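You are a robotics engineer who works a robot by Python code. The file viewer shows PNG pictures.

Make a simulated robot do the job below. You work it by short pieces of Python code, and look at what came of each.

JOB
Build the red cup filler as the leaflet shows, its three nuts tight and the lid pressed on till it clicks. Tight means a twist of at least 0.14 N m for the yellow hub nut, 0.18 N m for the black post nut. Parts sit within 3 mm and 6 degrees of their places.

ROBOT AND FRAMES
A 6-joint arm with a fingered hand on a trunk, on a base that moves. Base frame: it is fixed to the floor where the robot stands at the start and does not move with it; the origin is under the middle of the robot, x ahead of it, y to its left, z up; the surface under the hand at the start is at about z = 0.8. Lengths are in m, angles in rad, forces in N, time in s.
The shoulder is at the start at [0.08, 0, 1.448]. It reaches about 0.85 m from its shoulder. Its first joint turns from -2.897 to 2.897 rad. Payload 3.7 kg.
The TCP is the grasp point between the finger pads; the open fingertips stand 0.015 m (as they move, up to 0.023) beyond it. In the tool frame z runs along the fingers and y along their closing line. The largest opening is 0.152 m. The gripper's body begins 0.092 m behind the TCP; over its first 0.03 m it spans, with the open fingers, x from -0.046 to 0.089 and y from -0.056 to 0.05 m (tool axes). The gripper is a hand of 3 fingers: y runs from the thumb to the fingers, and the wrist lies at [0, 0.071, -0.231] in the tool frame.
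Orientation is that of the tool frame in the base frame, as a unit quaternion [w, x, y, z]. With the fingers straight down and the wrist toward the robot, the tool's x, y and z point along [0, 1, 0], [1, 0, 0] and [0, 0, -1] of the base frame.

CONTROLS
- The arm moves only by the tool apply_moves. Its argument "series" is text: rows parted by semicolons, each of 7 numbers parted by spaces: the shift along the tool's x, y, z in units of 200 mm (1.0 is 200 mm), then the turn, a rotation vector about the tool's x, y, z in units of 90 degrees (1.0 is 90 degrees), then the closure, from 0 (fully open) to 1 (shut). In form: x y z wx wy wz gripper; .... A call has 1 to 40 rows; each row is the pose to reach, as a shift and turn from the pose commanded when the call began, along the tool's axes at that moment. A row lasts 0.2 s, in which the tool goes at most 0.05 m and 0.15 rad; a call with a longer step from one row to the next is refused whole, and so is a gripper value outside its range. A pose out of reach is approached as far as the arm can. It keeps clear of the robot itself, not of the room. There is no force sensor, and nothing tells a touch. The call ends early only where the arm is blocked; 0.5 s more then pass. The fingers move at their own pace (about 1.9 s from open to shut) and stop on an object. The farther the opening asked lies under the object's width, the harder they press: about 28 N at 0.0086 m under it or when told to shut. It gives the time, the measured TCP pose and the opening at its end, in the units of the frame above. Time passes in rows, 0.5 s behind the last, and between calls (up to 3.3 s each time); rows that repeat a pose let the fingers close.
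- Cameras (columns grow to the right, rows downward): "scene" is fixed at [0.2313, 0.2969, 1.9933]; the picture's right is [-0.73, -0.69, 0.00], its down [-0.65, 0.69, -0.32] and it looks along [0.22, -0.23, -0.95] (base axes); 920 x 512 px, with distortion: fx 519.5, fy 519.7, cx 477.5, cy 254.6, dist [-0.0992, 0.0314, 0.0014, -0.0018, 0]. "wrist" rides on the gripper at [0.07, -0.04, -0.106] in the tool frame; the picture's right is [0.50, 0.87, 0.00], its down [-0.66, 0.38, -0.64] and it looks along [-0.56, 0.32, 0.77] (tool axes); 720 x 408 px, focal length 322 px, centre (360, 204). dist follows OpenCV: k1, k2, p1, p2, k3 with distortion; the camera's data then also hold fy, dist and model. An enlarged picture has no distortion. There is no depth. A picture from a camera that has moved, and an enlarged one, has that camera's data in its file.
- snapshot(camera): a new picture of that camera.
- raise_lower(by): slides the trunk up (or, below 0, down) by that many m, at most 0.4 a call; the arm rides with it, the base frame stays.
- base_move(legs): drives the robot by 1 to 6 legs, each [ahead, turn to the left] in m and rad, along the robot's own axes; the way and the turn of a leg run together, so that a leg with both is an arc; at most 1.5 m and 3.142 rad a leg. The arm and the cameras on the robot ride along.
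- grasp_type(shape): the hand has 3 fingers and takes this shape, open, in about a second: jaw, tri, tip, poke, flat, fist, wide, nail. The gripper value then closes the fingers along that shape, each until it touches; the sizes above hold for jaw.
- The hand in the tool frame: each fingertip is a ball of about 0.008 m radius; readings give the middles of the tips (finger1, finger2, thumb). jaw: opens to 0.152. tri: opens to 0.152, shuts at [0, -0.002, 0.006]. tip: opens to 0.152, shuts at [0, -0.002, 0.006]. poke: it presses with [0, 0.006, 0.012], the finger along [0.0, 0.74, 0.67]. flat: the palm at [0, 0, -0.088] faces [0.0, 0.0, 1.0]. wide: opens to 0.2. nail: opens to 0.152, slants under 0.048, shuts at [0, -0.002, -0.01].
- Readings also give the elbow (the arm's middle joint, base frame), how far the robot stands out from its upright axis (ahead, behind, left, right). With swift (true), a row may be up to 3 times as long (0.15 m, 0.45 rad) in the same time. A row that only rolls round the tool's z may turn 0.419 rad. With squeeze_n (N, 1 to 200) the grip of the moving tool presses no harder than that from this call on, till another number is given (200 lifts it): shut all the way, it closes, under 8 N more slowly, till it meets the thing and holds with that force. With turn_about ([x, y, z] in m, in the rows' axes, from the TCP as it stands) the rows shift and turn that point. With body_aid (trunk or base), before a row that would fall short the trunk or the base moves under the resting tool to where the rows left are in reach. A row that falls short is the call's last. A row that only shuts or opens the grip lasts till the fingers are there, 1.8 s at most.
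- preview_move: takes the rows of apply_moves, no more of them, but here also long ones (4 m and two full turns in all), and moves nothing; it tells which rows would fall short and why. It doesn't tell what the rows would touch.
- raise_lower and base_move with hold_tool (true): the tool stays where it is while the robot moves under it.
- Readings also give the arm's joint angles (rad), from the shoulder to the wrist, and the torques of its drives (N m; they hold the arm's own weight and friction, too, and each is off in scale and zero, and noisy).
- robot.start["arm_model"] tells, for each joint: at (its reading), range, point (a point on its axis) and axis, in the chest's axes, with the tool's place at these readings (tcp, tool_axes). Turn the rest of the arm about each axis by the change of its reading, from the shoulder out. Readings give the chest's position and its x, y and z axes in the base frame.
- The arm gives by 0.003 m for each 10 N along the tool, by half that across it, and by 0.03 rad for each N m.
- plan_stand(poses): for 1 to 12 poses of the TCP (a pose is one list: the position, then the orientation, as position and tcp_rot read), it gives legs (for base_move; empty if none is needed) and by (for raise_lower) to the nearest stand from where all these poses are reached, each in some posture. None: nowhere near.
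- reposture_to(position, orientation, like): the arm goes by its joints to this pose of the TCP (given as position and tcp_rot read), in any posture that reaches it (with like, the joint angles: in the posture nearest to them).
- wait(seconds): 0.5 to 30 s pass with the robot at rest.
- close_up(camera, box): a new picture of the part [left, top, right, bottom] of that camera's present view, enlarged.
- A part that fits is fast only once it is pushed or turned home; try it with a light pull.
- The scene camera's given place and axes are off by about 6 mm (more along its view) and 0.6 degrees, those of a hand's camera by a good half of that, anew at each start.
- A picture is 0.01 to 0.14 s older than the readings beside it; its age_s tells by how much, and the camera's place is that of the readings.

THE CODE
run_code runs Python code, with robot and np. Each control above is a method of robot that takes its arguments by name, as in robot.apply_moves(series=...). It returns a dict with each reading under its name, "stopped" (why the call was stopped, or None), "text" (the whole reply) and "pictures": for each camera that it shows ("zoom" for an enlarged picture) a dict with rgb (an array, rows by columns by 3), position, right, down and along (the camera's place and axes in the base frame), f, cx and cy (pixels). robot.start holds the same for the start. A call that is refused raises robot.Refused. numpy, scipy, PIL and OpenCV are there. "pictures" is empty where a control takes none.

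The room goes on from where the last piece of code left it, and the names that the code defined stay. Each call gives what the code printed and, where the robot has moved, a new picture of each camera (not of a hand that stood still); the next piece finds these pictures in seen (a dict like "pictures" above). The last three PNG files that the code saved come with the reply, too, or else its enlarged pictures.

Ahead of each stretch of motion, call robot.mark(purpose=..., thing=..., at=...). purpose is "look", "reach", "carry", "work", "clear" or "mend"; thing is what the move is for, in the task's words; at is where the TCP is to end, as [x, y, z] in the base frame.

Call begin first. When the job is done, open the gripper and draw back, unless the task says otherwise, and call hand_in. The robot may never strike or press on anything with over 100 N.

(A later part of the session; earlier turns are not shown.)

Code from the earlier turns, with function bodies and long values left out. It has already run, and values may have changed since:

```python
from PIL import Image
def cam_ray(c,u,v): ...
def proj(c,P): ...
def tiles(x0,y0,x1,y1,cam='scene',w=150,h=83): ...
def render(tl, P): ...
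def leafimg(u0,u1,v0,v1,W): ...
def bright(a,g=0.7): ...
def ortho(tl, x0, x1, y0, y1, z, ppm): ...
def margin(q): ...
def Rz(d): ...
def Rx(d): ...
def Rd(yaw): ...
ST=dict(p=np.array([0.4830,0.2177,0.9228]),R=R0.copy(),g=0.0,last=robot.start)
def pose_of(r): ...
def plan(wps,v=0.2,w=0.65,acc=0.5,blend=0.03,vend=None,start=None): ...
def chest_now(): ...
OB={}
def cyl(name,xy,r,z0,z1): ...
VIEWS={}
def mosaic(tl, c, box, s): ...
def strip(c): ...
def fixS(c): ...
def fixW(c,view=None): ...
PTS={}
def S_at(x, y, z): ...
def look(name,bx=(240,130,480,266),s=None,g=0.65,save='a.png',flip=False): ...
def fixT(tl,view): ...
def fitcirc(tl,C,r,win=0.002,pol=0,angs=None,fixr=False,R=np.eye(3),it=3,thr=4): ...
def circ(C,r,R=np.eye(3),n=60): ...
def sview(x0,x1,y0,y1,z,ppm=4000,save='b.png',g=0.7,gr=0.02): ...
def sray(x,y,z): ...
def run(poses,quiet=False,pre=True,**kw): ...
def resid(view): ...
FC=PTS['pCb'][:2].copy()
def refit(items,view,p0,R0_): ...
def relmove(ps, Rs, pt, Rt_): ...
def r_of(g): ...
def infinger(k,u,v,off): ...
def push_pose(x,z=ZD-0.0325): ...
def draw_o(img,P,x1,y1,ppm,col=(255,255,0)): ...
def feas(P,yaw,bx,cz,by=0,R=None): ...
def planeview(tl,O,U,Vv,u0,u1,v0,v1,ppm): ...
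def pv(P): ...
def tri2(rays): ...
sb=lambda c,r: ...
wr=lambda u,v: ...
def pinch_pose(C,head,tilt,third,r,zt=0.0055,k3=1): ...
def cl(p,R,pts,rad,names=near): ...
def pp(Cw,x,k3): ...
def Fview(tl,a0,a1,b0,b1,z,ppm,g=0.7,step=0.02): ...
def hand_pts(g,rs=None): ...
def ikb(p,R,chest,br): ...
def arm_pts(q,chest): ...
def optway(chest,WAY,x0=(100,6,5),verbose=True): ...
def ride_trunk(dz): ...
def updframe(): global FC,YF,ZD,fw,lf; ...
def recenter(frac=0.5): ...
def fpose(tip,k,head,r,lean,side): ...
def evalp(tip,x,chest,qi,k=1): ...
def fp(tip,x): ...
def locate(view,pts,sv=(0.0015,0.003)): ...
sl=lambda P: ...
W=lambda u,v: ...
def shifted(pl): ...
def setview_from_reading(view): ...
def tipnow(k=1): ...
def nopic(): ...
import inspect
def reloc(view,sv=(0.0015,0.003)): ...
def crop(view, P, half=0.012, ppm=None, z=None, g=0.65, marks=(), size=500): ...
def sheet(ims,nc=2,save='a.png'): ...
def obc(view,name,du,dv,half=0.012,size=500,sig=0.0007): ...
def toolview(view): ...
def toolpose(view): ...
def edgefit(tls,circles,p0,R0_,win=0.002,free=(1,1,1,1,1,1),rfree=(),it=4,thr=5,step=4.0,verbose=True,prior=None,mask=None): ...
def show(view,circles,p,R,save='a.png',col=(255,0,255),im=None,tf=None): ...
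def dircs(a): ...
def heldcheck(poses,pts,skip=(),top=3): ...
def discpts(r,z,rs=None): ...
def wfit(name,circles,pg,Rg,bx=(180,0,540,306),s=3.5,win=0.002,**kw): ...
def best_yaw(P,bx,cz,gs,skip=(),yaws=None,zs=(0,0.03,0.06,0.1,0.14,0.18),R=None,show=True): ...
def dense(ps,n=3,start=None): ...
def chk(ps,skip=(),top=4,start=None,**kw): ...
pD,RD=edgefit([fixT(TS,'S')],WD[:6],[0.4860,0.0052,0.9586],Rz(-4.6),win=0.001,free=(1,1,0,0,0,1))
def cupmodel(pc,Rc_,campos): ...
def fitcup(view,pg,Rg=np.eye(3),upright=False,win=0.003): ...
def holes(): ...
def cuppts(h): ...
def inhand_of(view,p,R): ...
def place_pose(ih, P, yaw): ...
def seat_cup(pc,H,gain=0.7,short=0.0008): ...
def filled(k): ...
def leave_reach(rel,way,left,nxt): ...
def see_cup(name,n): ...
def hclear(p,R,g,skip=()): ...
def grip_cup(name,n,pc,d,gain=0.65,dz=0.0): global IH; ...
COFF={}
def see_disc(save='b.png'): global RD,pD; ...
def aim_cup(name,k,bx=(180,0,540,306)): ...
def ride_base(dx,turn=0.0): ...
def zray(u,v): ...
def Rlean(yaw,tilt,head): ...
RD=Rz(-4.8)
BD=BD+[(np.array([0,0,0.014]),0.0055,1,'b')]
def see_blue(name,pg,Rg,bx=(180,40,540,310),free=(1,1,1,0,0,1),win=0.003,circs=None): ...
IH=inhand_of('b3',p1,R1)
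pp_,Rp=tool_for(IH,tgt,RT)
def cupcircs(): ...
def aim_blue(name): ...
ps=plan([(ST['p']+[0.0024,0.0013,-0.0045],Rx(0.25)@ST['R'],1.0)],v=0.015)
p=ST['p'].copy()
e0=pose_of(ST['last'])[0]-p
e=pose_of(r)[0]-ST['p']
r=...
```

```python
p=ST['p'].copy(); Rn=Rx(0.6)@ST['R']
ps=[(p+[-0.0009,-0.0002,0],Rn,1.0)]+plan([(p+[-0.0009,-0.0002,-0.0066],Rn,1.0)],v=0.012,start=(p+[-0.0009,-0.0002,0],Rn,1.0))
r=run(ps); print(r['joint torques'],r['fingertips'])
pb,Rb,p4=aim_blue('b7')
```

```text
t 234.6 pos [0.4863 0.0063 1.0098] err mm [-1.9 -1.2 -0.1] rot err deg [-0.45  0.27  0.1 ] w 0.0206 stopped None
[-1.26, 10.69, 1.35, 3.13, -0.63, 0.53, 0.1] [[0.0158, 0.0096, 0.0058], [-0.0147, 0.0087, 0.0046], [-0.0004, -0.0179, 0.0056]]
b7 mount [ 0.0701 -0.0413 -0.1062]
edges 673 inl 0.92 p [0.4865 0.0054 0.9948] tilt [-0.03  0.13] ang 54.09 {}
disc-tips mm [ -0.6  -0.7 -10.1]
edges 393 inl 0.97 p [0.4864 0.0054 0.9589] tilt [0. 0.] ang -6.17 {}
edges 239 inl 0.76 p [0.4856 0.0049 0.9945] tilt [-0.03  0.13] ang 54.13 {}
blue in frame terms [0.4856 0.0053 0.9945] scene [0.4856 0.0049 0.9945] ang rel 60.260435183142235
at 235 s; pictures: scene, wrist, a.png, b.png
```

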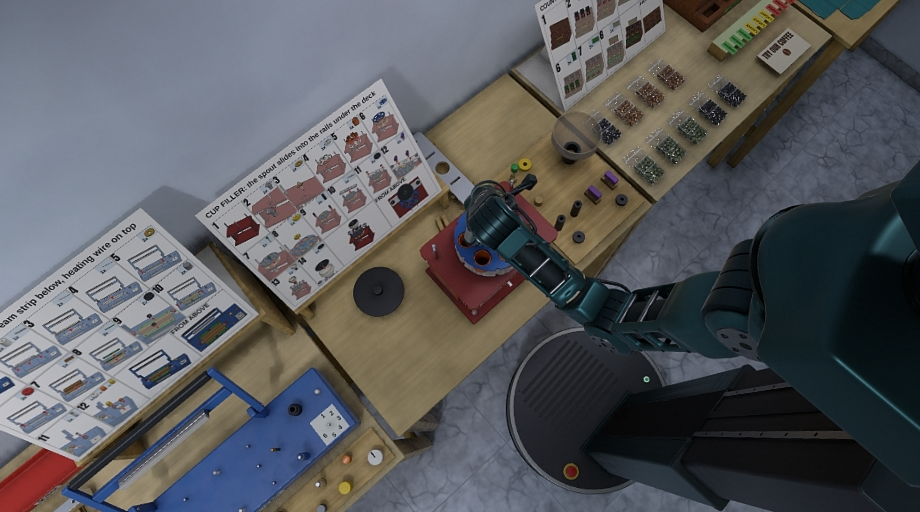

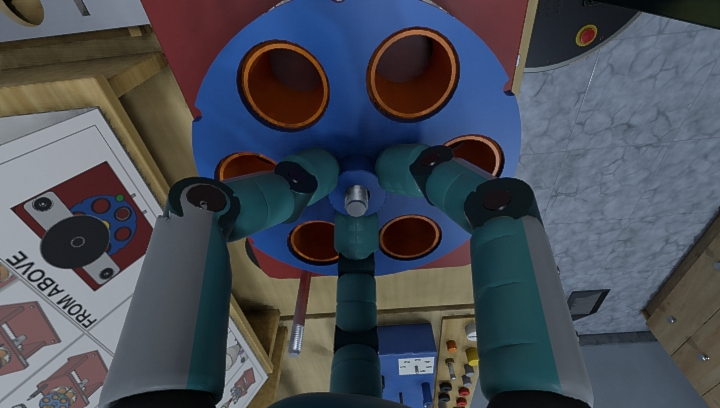

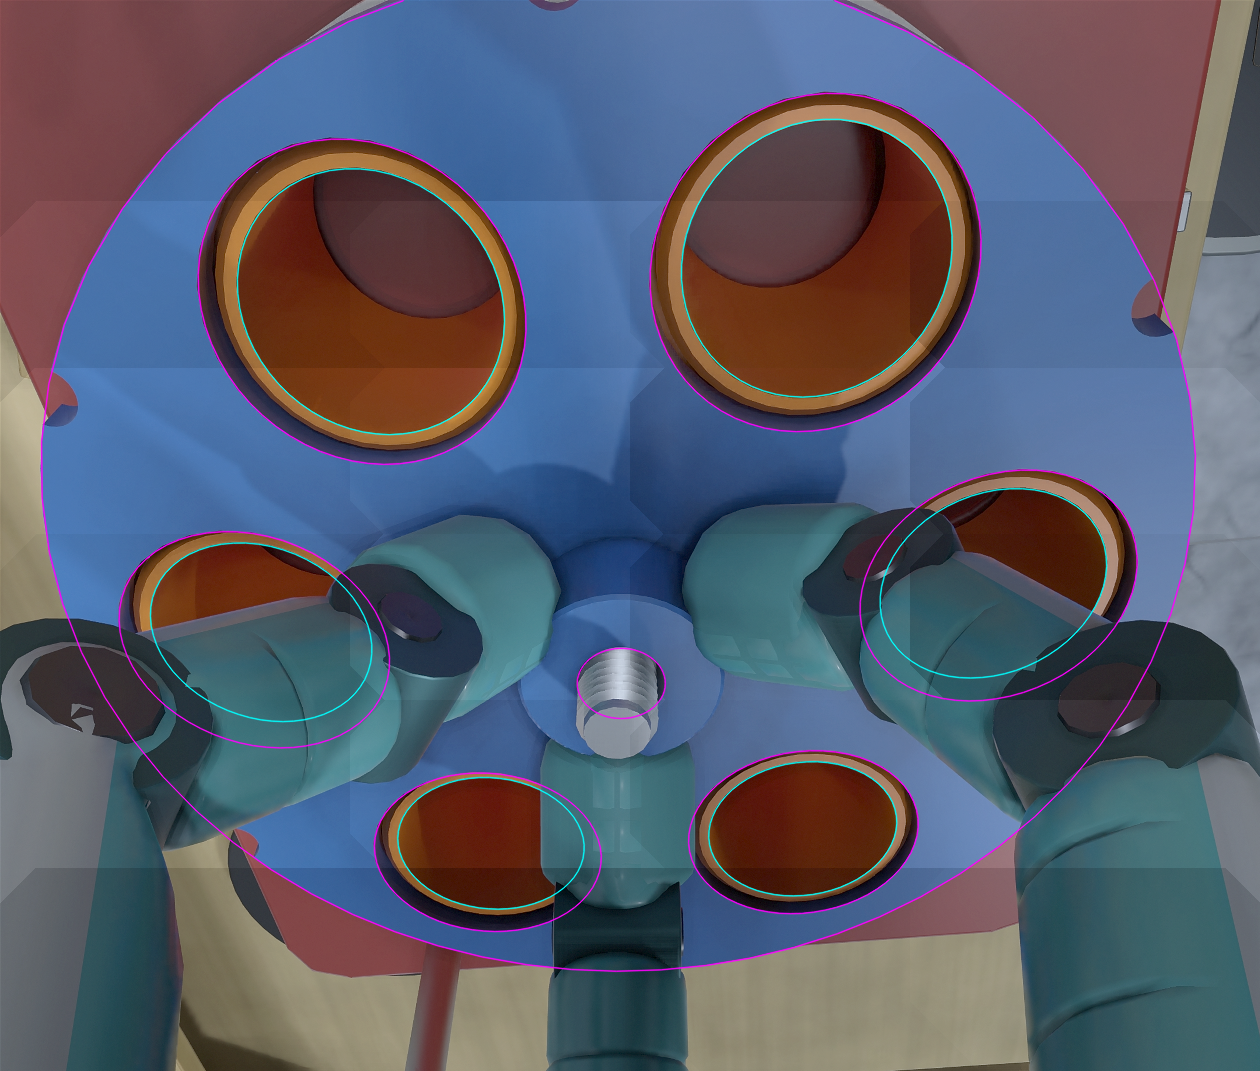

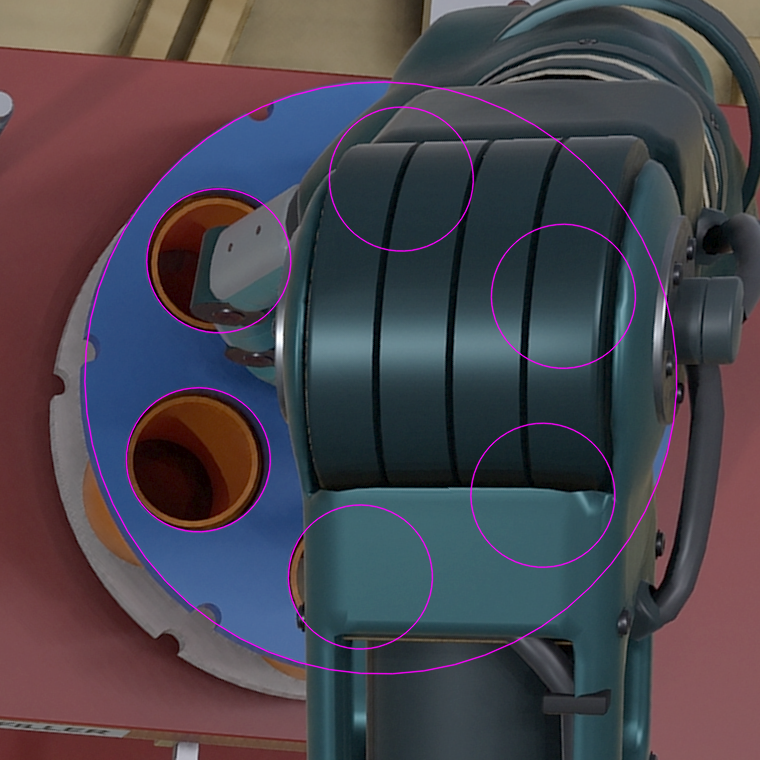

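```python
robot.mark(purpose='work',thing='blue disc',at=[float(v) for v in ST['p']-[0,0,0.0018]])
p=ST['p'].copy(); R=ST['R']
r=run([(p+[0,0,-0.0008],Rz(0.6)@R,1.0),(p+[0,0,-0.0012],Rz(1.3)@R,1.0),(p+[0,0,-0.0018],Rz(1.8)@R,1.0)]); print(r['joint torques'])
pb,Rb,p4=aim_blue('b8')
def notches(z): return [(np.r_[0.0735*dircs(30+60*k)[:2],z],0.0032,0,'n',30+60*k+np.arange(115,246,4.0)) for k in range(6)]
TS,img=sview(0.39,0.58,-0.09,0.10,0.9586,ppm=4000,save=None,gr=0)
NW=[(c,r_,1,g,a) for c,r_,_,g,a in notches(0)]
pw,Rw=edgefit([fixT(TS,'S')],[NW[1],NW[2]],pD,Rz(-4.7),win=0.0015,free=(0,0,0,0,0,1),it=5)
img=bright(ortho(fixT(TS,'S'),0.41,0.51,0.03,0.09,0.9586,10000),0.7)
for ci in NW: draw_o(img,pw+circ(ci[0],ci[1])@Rw.T,0.51,0.09,10000,(255,0,255))
Image.fromarray(img).save('b.png')
```

```text
t 235.7 pos [0.4873 0.0063 1.0088] err mm [-0.9 -1.2  0.7] rot err deg [-0.15  0.17  0.09] w 0.0206 stopped None
[-1.17, 10.75, 1.32, 3.12, -0.73, 0.51, 0.09]
b8 mount [ 0.0704 -0.0406 -0.1047]
edges 674 inl 0.91 p [0.4868 0.0055 0.9922] tilt [-0.08 -0.09] ang 55.77 {}
disc-tips mm [ -0.6  -0.6 -10.1]
edges 384 inl 0.86 p [0.4869 0.005  0.9585] tilt [0. 0.] ang -4.79 {}
edges 245 inl 0.81 p [0.4856 0.0049 0.9924] tilt [-0.08 -0.09] ang 55.85 {}
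blue in frame terms [0.4854 0.0057 0.9924] scene [0.4856 0.0049 0.9924] ang rel 60.55313332072339
edges 52 inl 0.71 p [0.4855 0.0053 0.9586] tilt [0. 0.] ang -5.30 {}
at 236 s; pictures: scene, wrist, a.png, b.png
```

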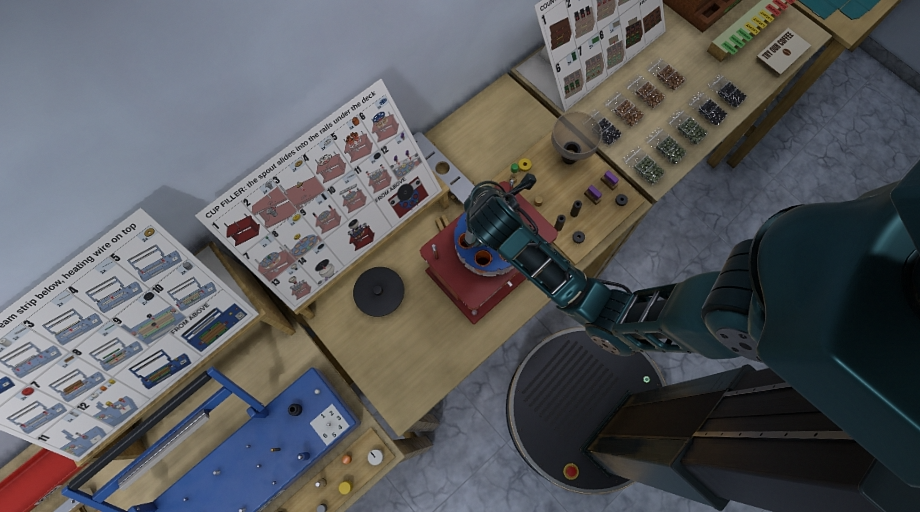

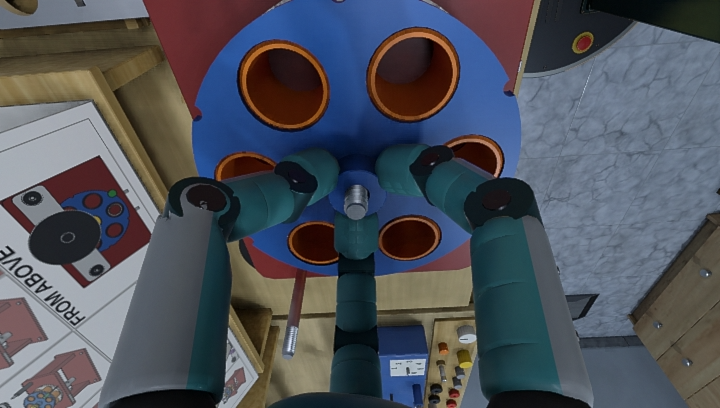

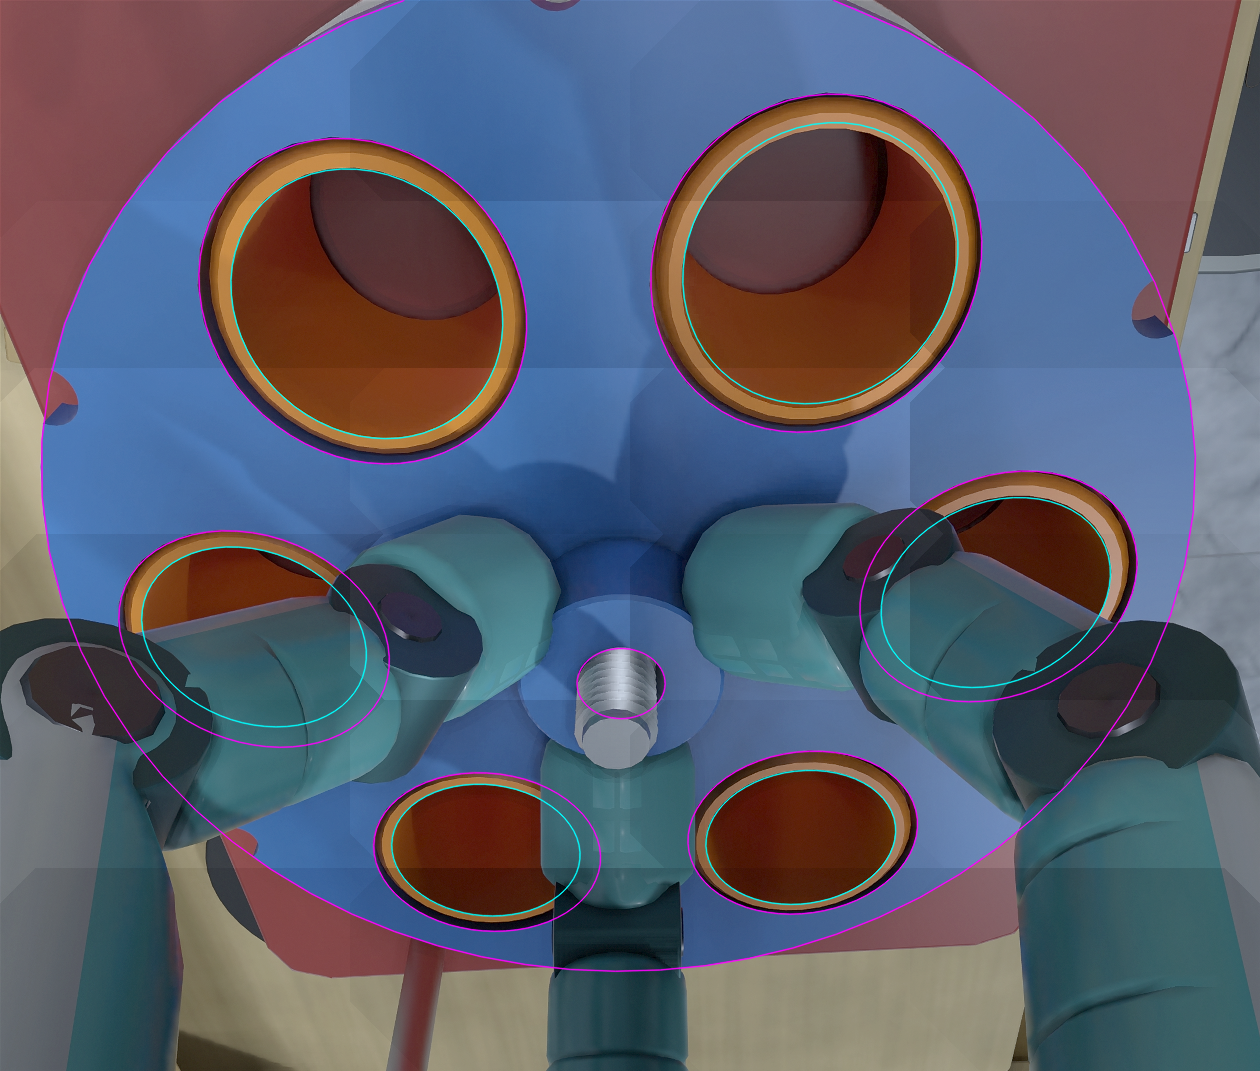

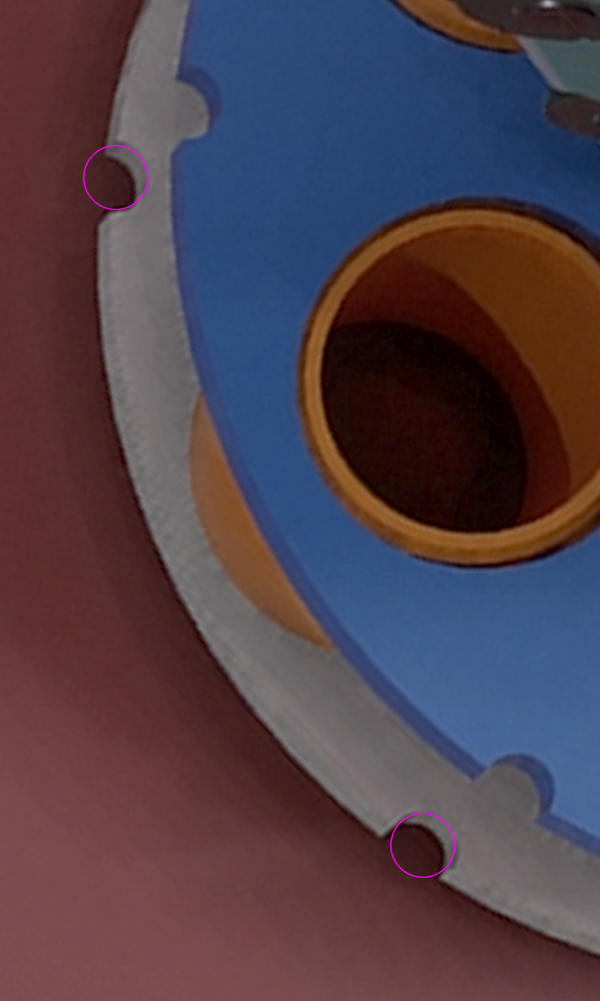

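```python
p=ST['p'].copy(); R=ST['R']
r=run([(p,Rz(0.75)@R,1.0),(p,Rz(0.75)@R,1.0),(p,Rz(0.75)@R,1.0),(p,Rz(0.2)@R,1.0),(p,Rz(-0.3)@R,1.0)])
pb,Rb,p4=aim_blue('b9')
def white_angle(save='b.png'):
    TS,img=sview(0.39,0.58,-0.09,0.10,0.9586,ppm=4000,save=None,gr=0)
    pw,Rw=edgefit([fixT(TS,'S')],[NW[1],NW[2]],pD,Rz(-4.7),win=0.0012,free=(0,0,0,0,0,1),it=5)
    img=bright(ortho(fixT(TS,'S'),0.41,0.51,0.03,0.09,0.9586,10000),0.7)
    for ci in NW: draw_o(img,pw+circ(ci[0],ci[1])@Rw.T,0.51,0.09,10000,(255,0,255))
    Image.fromarray(img).save(save)
white_angle()
```

```text
t 237.2 pos [0.4877 0.006  1.0091] err mm [-0.5 -1.5  1. ] rot err deg [-0.25  0.38  0.24] w 0.0205 stopped None
b9 mount [ 0.0708 -0.0407 -0.1046]
edges 684 inl 0.91 p [0.4871 0.0051 0.993 ] tilt [ 0.35 -0.14] ang 55.98 {}
disc-tips mm [-0.7 -0.6 -9.7]
edges 369 inl 0.73 p [0.4871 0.0047 0.9586] tilt [0. 0.] ang -3.65 {}
edges 249 inl 0.83 p [0.486  0.0046 0.993 ] tilt [ 0.35 -0.14] ang 56.03 {}
blue in frame terms [0.4855 0.0058 0.993 ] scene [0.486  0.0046 0.993 ] ang rel 59.63012478930622
edges 57 inl 0.75 p [0.4855 0.0053 0.9586] tilt [0. 0.] ang -4.24 {}
at 237 s; pictures: scene, wrist, a.png, b.png
```

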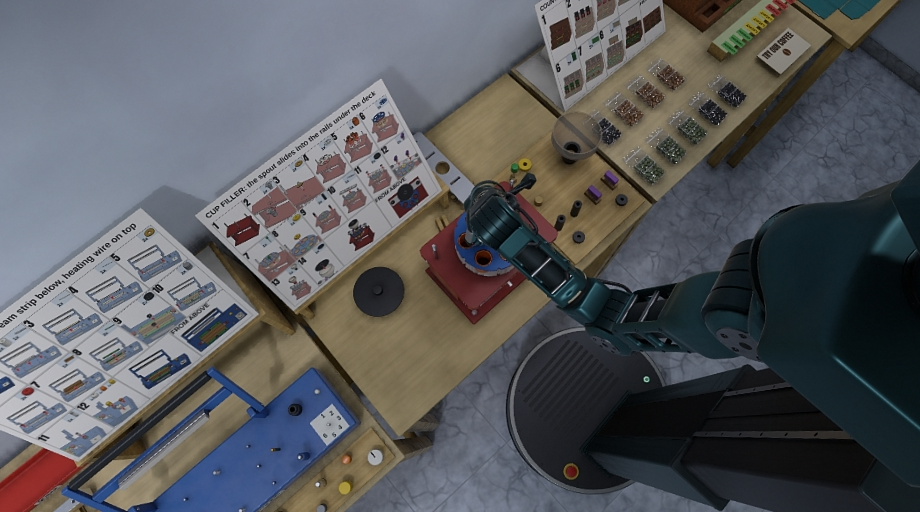

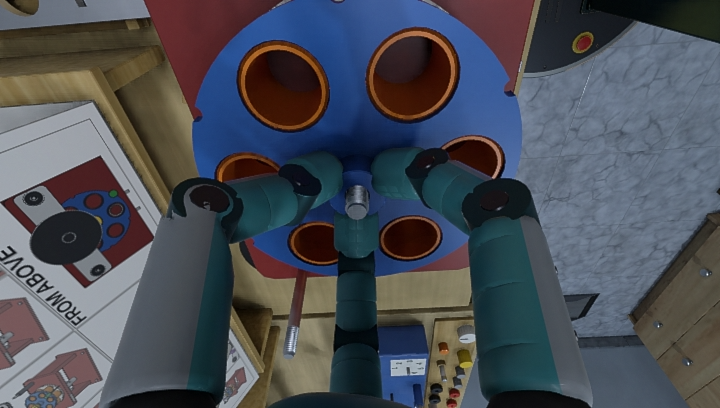

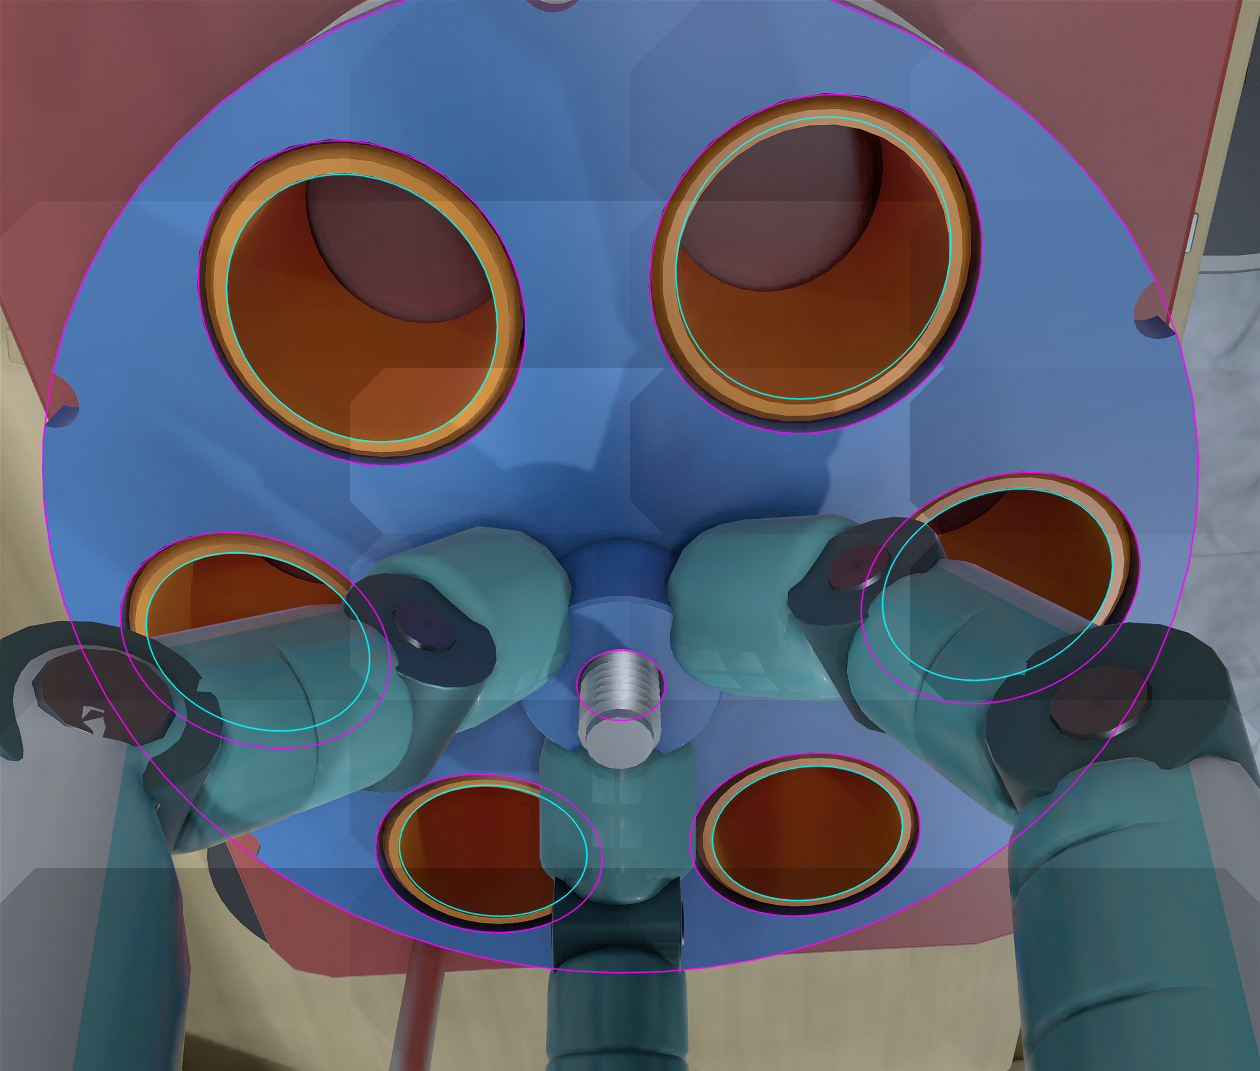

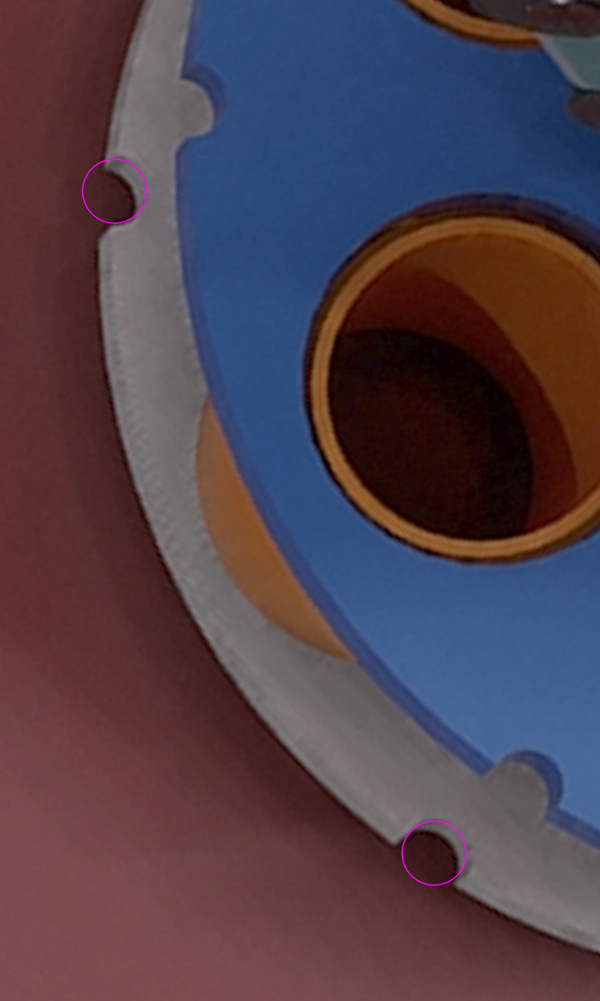

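```python
p=ST['p'].copy(); R=ST['R']
r=run([(p+[0,0.0002,0],Rz(-0.35)@R,1.0),(p+[0,0.0003,0],Rz(-0.65)@R,1.0)]); print(r['fingertips'])
pb,Rb,p4=aim_blue('b10'); white_angle('x.png')
# the pin, from pictures already taken
ims=[]
for v in ('h1','c4o','c4w'):
    V=VIEWS[v]; c=fixW(V['c'],v); uv=proj(c,np.array([[0.591,-0.195,0.85]]))[0]; print(v,uv)
    x0,y0=np.clip(uv-[45,45],[0,0],[630,318]).astype(int); ims.append(bright(mosaic(V['tl'],V['c'],(x0,y0,x0+90,y0+90),6),0.65)); print(x0,y0)
TP,img=sview(0.565,0.645,-0.255,-0.175,0.85,ppm=6750,save=None); ims.append(img)
sheet(ims,save='b.png')
```

```text
t 238.1 pos [0.4875 0.0066 1.0083] err mm [-0.7 -1.2  0.2] rot err deg [-0.35  0.32  0.02] w 0.0201 stopped None
[[0.0137, 0.0082, 0.0052], [-0.0128, 0.0068, 0.005], [-0.0008, -0.0152, 0.0048]]
b10 mount [ 0.0707 -0.0402 -0.1036]
edges 680 inl 0.92 p [0.4869 0.0059 0.991 ] tilt [0.07 0.11] ang 55.18 {}
disc-tips mm [-0.6 -0.6 -9.8]
edges 324 inl 0.78 p [0.4869 0.0052 0.9576] tilt [0. 0.] ang -4.28 {}
edges 241 inl 0.73 p [0.4859 0.0052 0.992 ] tilt [0.07 0.11] ang 55.28 {}
blue in frame terms [0.4854 0.006  0.992 ] scene [0.4859 0.0052 0.992 ] ang rel 59.46012352701086
edges 53 inl 0.66 p [0.4855 0.0053 0.9586] tilt [0. 0.] ang -4.19 {}
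h1 [418.2071 189.3856]
373 144
c4o [559.6722 162.5503]
514 117
c4w [691.8662 322.8814]
630 277
at 238 s; pictures: scene, wrist, a.png, x.png, b.png
```

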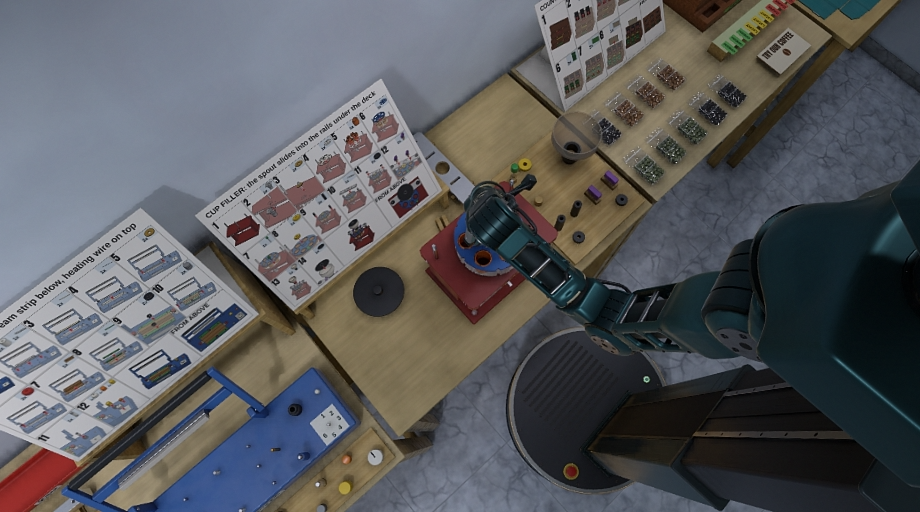

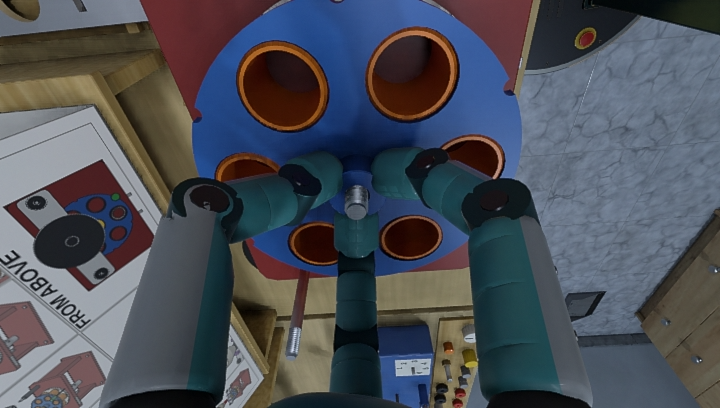

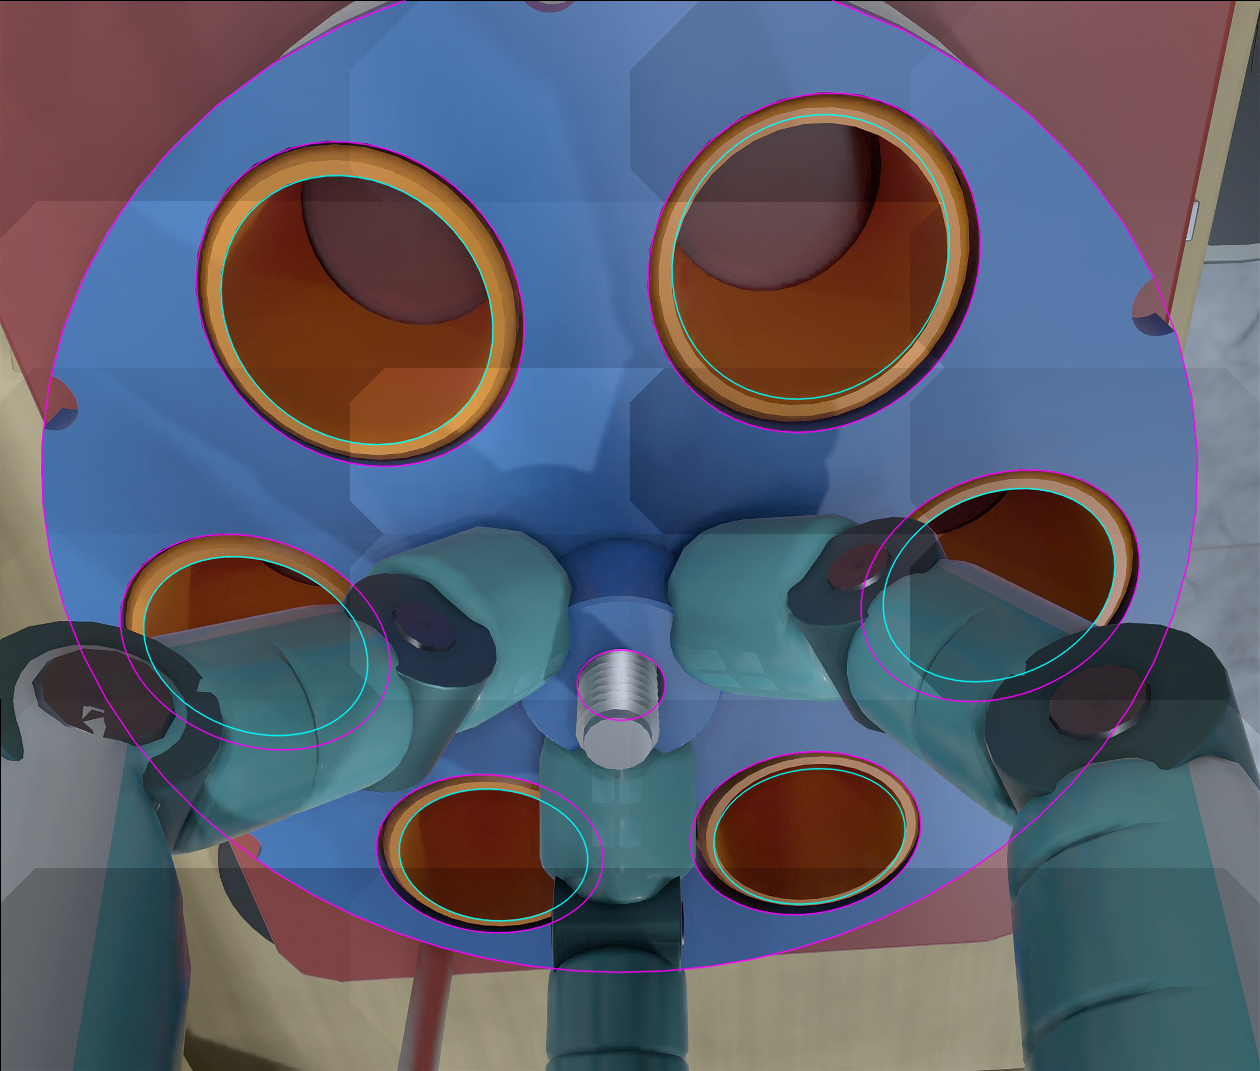

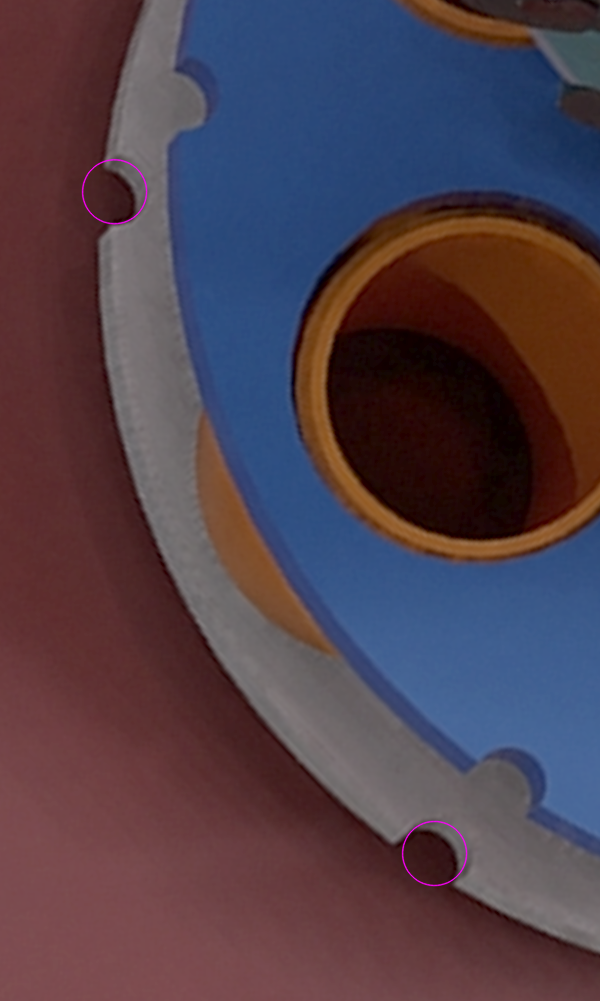

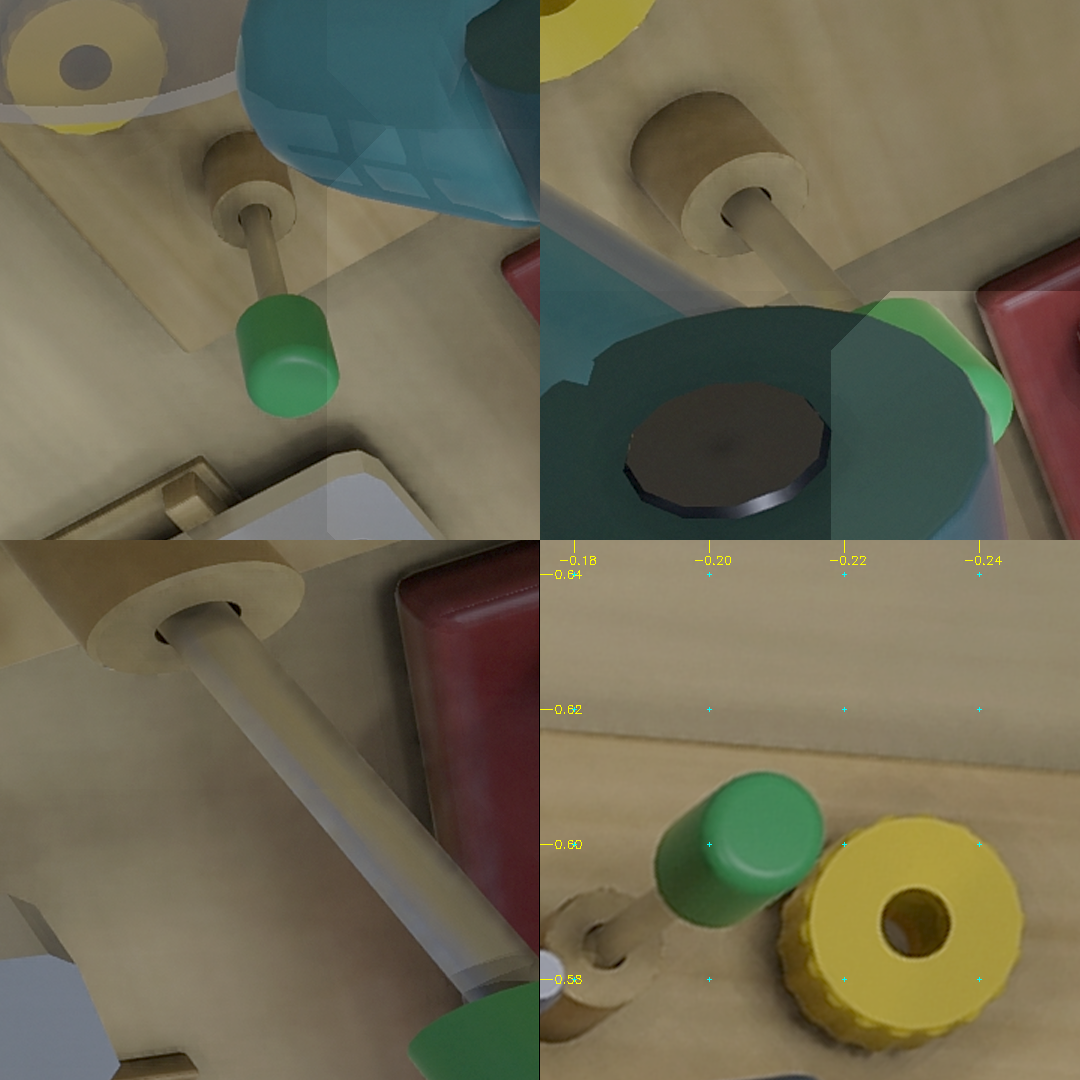

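```python
def cray(v,x0,y0,s,u,w): V=VIEWS[v]; c=fixW(V['c'],v); return c,cam_ray(c,x0+u/s,y0+w/s)
for n,a,b in (('knob top',(292,380),(0.602,-0.2083)),('knob bottom',(281,331),(0.5964,-0.2006)),('holder top',(255,217),(0.585,-0.1849))):
    rays=[cray('h1',373,144,6,*a),sray(*b,0.85)]
    if n=='holder top': rays+=[cray('c4o',514,117,6,205,204),cray('c4w',630,277,6,197,78)]
    print(n,*tri2(rays))
C,r_,fr,sd=fitcirc(fixT(TP,'S'),S_at(0,0,0)*0+[0.5966,-0.2427,0.823],0.005,win=0.002,pol=1); print('ynut',C,r_,fr)
for v in ('c4o','c4w'):
    print(v,fitcirc(fixT(VIEWS[v]['tl'],v),[0.5966,-0.2427,0.823],0.005,win=0.002,pol=1), fitcirc(fixT(VIEWS[v]['tl'],v),[0.5966,-0.2427,0.823],0.0155,win=0.0015))
Image.fromarray(leafimg() if len(inspect.signature(leafimg).parameters)==0 else np.zeros((8,8,3),np.uint8)).save('a.png')
```

```text
knob top [ 0.592  -0.1942  0.8821] [0.2407 0.2407]
knob bottom [ 0.5919 -0.1936  0.8663] [0.6027 0.6027]
holder top [ 0.5916 -0.194   0.829 ] [0.6063 0.3073 0.0961 0.4481]
ynut [ 0.5963 -0.243   0.823 ] 0.005292500000000001 1.0
c4o (array([ 0.5971, -0.2427,  0.823 ]), np.float64(0.005324055555555556), 1.0, np.float64(2.2054501927640905e-05)) (array([ 0.5971, -0.2426,  0.823 ]), np.float64(0.01602460307686009), 0.975, np.float64(6.998306571762539e-05))
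c4w (array([ 0.5966, -0.2423,  0.823 ]), np.float64(0.0053585), 1.0, np.float64(1.9498267178950305e-05)) (array([ 0.5967, -0.2423,  0.823 ]), np.float64(0.016061711243866118), 0.7666666666666667, np.float64(5.419442113365622e-05))
at 238 s; pictures: a.png
```

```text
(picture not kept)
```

```python
TLf=tiles(190,75,430,315,w=100,h=56)
cs=fixS(strip(TLf[0]))
o=OB['leaflet']; print(o)
u=o[3][:,1]; v=o[3][:,2]
def leafview(a0,a1,b0,b1,ppm):
    A,B=np.meshgrid(np.arange(a0,a1,-1/ppm),np.arange(b0,b1,-1/ppm))
    return bright(render(fixT(TLf,'S'),o[1]+A[...,None]*u+B[...,None]*v),0.8)
Image.fromarray(leafview(0.215,-0.215,0.155,-0.155,4200)).save('a.png')
```

```text
('b', array([0.7557, 0.1782, 1.0354]), array([0.002, 0.21 , 0.151]), array([[ 0.8686,  0.0776,  0.4894],
       [-0.0676,  0.997 , -0.0381],
       [-0.4909,  0.    ,  0.8712]]))
at 238 s; pictures: a.png
```

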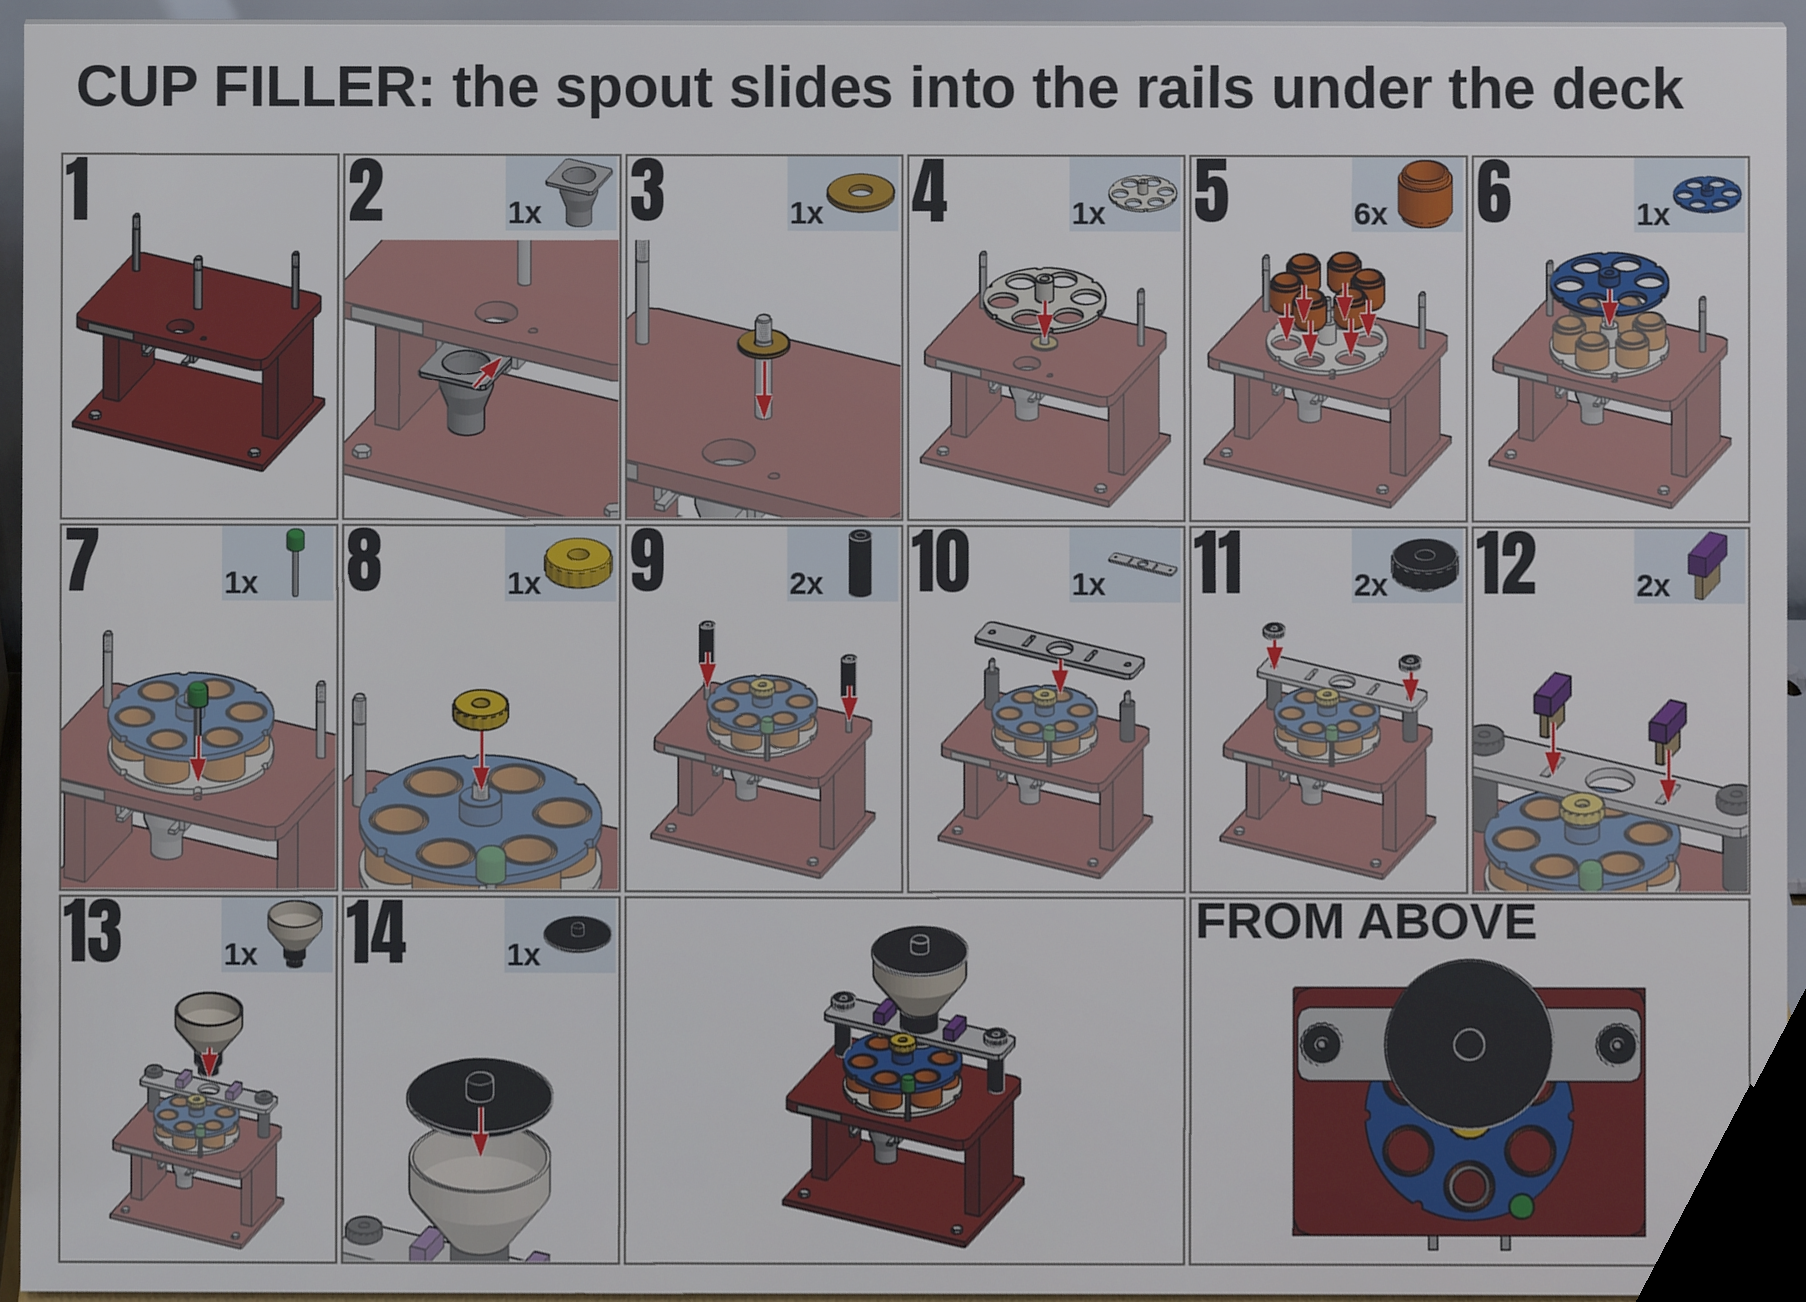

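```python
for k in range(6): OB.pop('c%d'%k,None); OB.pop('ct%d'%k,None)
OB.pop('whub'); cyl('wdisc',FC,0.074,0.9526,0.9926); cyl('bhub',FC,0.013,0.9926,1.0066)
PIN=np.array([0.5918,-0.194,0.866]); cyl('pin',PIN[:2],0.0085,0.866,0.883); cyl('pinh',PIN[:2],0.009,0.809,0.829)
c,Rc=chest_now(); print(c)
o=best_yaw(np.r_[PIN[:2],0.8805],c[0],c[2],(0.76,),skip=('pin',),zs=(0,0.02,0.04,0.06),yaws=np.arange(90,150,5))
PH=PTS['pinhole']
for y in (125,130,135,140,145,150,160):
    print(y,[ (z,int(feas(np.r_[PH[:2],z],y,c[0],c[2])[0]),round(margin(feas(np.r_[PH[:2],z],y,c[0],c[2])[1]),2)) for z in (1.008,1.03,1.075)],hclear(np.r_[PH[:2],1.008],Rd(y),0.86))
nopic()
```

```text
[ 0.0317 -0.0006  1.473 ]
   100 35 deck:palm | 105 36 deck:palm | 110 36 deck:palm | 115 36 deck:palm | 120 35 deck:palm | 125 36 deck:palm | 130 35 deck:f1.2 | 135 30 deck:f1.2 | 140 25 deck:f1.2 | 145 21 deck:f1.2
125 [(1.008, 1, np.float64(0.29)), (1.03, 1, np.float64(0.22)), (1.075, 1, np.float64(0.07))] wdisc/f1.0 5.0 bhub/f1.1 31.4 postC/f1.1 36.3
130 [(1.008, 1, np.float64(0.34)), (1.03, 1, np.float64(0.26)), (1.075, 1, np.float64(0.1))] wdisc/f1.0 5.0 bhub/f1.1 33.9 postC/f1.1 39.4
135 [(1.008, 1, np.float64(0.38)), (1.03, 1, np.float64(0.3)), (1.075, 1, np.float64(0.14))] wdisc/f1.0 5.0 bhub/f1.1 36.5 postC/f1.1 42.5
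140 [(1.008, 1, np.float64(0.38)), (1.03, 1, np.float64(0.32)), (1.075, 1, np.float64(0.17))] wdisc/f1.0 5.0 bhub/f1.1 39.2 postC/f1.1 45.5
145 [(1.008, 1, np.float64(0.36)), (1.03, 1, np.float64(0.3)), (1.075, 1, np.float64(0.2))] wdisc/f1.0 5.0 bhub/f1.1 41.9 deck/f0.0 47.2
150 [(1.008, 1, np.float64(0.33)), (1.03, 1, np.float64(0.29)), (1.075, 1, np.float64(0.19))] wdisc/f1.0 5.0 bhub/f2.1 42.0 postC/f2.1 47.0
160 [(1.008, 1, np.float64(0.15)), (1.03, 1, np.float64(0.13)), (1.075, 1, np.float64(0.09))] wdisc/f1.0 5.0 bhub/f2.1 37.5 postC/f2.1 41.7
at 238 s; pictures: x.png
```

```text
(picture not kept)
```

```python
p=ST['p'].copy(); R=ST['R']; rel=[(p,R,0.74)]
G=np.r_[PIN[:2],0.881]
way=plan([(np.r_[p[:2],1.055],None,0.74),(np.array([0.545,-0.14,1.055]),Rd(122),0.74),(G+[0.005,-0.015,0.09],Rd(113),0.76),(G+[0,0,0.028],Rd(112),0.76,0.15),(G,Rd(112),0.76,0.06)],v=0.22,start=rel[-1],blend=0.02)
chk(way,skip=('wdisc','bhub'),top=6,start=rel[-1])
leave_reach(rel,way,'blue disc','green pin')
look('p0',(240,60,480,250),s=5,save='a.png')
TS,img=sview(0.39,0.58,-0.09,0.10,0.9926,ppm=4000,save='b.png',gr=0)
pBl,RBl=edgefit([fixT(TS,'S')],[(c_,r_,0,g_) for c_,r_,_,g_ in BD[:7]],[0.4859,0.0052,0.9926],Rz(-4.7),win=0.0006,free=(1,1,0,0,0,1))
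```

```text
rows 42 ik err 0.0000 margin 0.30 end q [ 0.28  0.63  0.65 -0.68 -0.94 -1.91] max dq 0.08
clear: pin 6mm(f1.0,row 39), postC 10mm(f0.0,row 0), postR 17mm(f2.0,row 12), deck 36mm(palm,row 41), pinh 41mm(f1.0,row 41), ynut 43mm(f2.0,row 41)
t 239.4 pos [0.4869 0.0063 1.0088] err mm [-1.3 -1.5  0.7] rot err deg [-0.24  0.37 -0.14] w 0.0406 stopped None
t 242.6 pos [ 0.5897 -0.1948  0.8816] err mm [-2.1 -0.8  0.6] rot err deg [0.05 0.36 0.26] w 0.0372 stopped None
p0 mount [ 0.0694 -0.0395 -0.1049]
edges 799 inl 0.98 p [0.4858 0.0052 0.9926] tilt [0. 0.] ang -3.23 {}
at 243 s; pictures: scene, wrist, a.png, b.png
```

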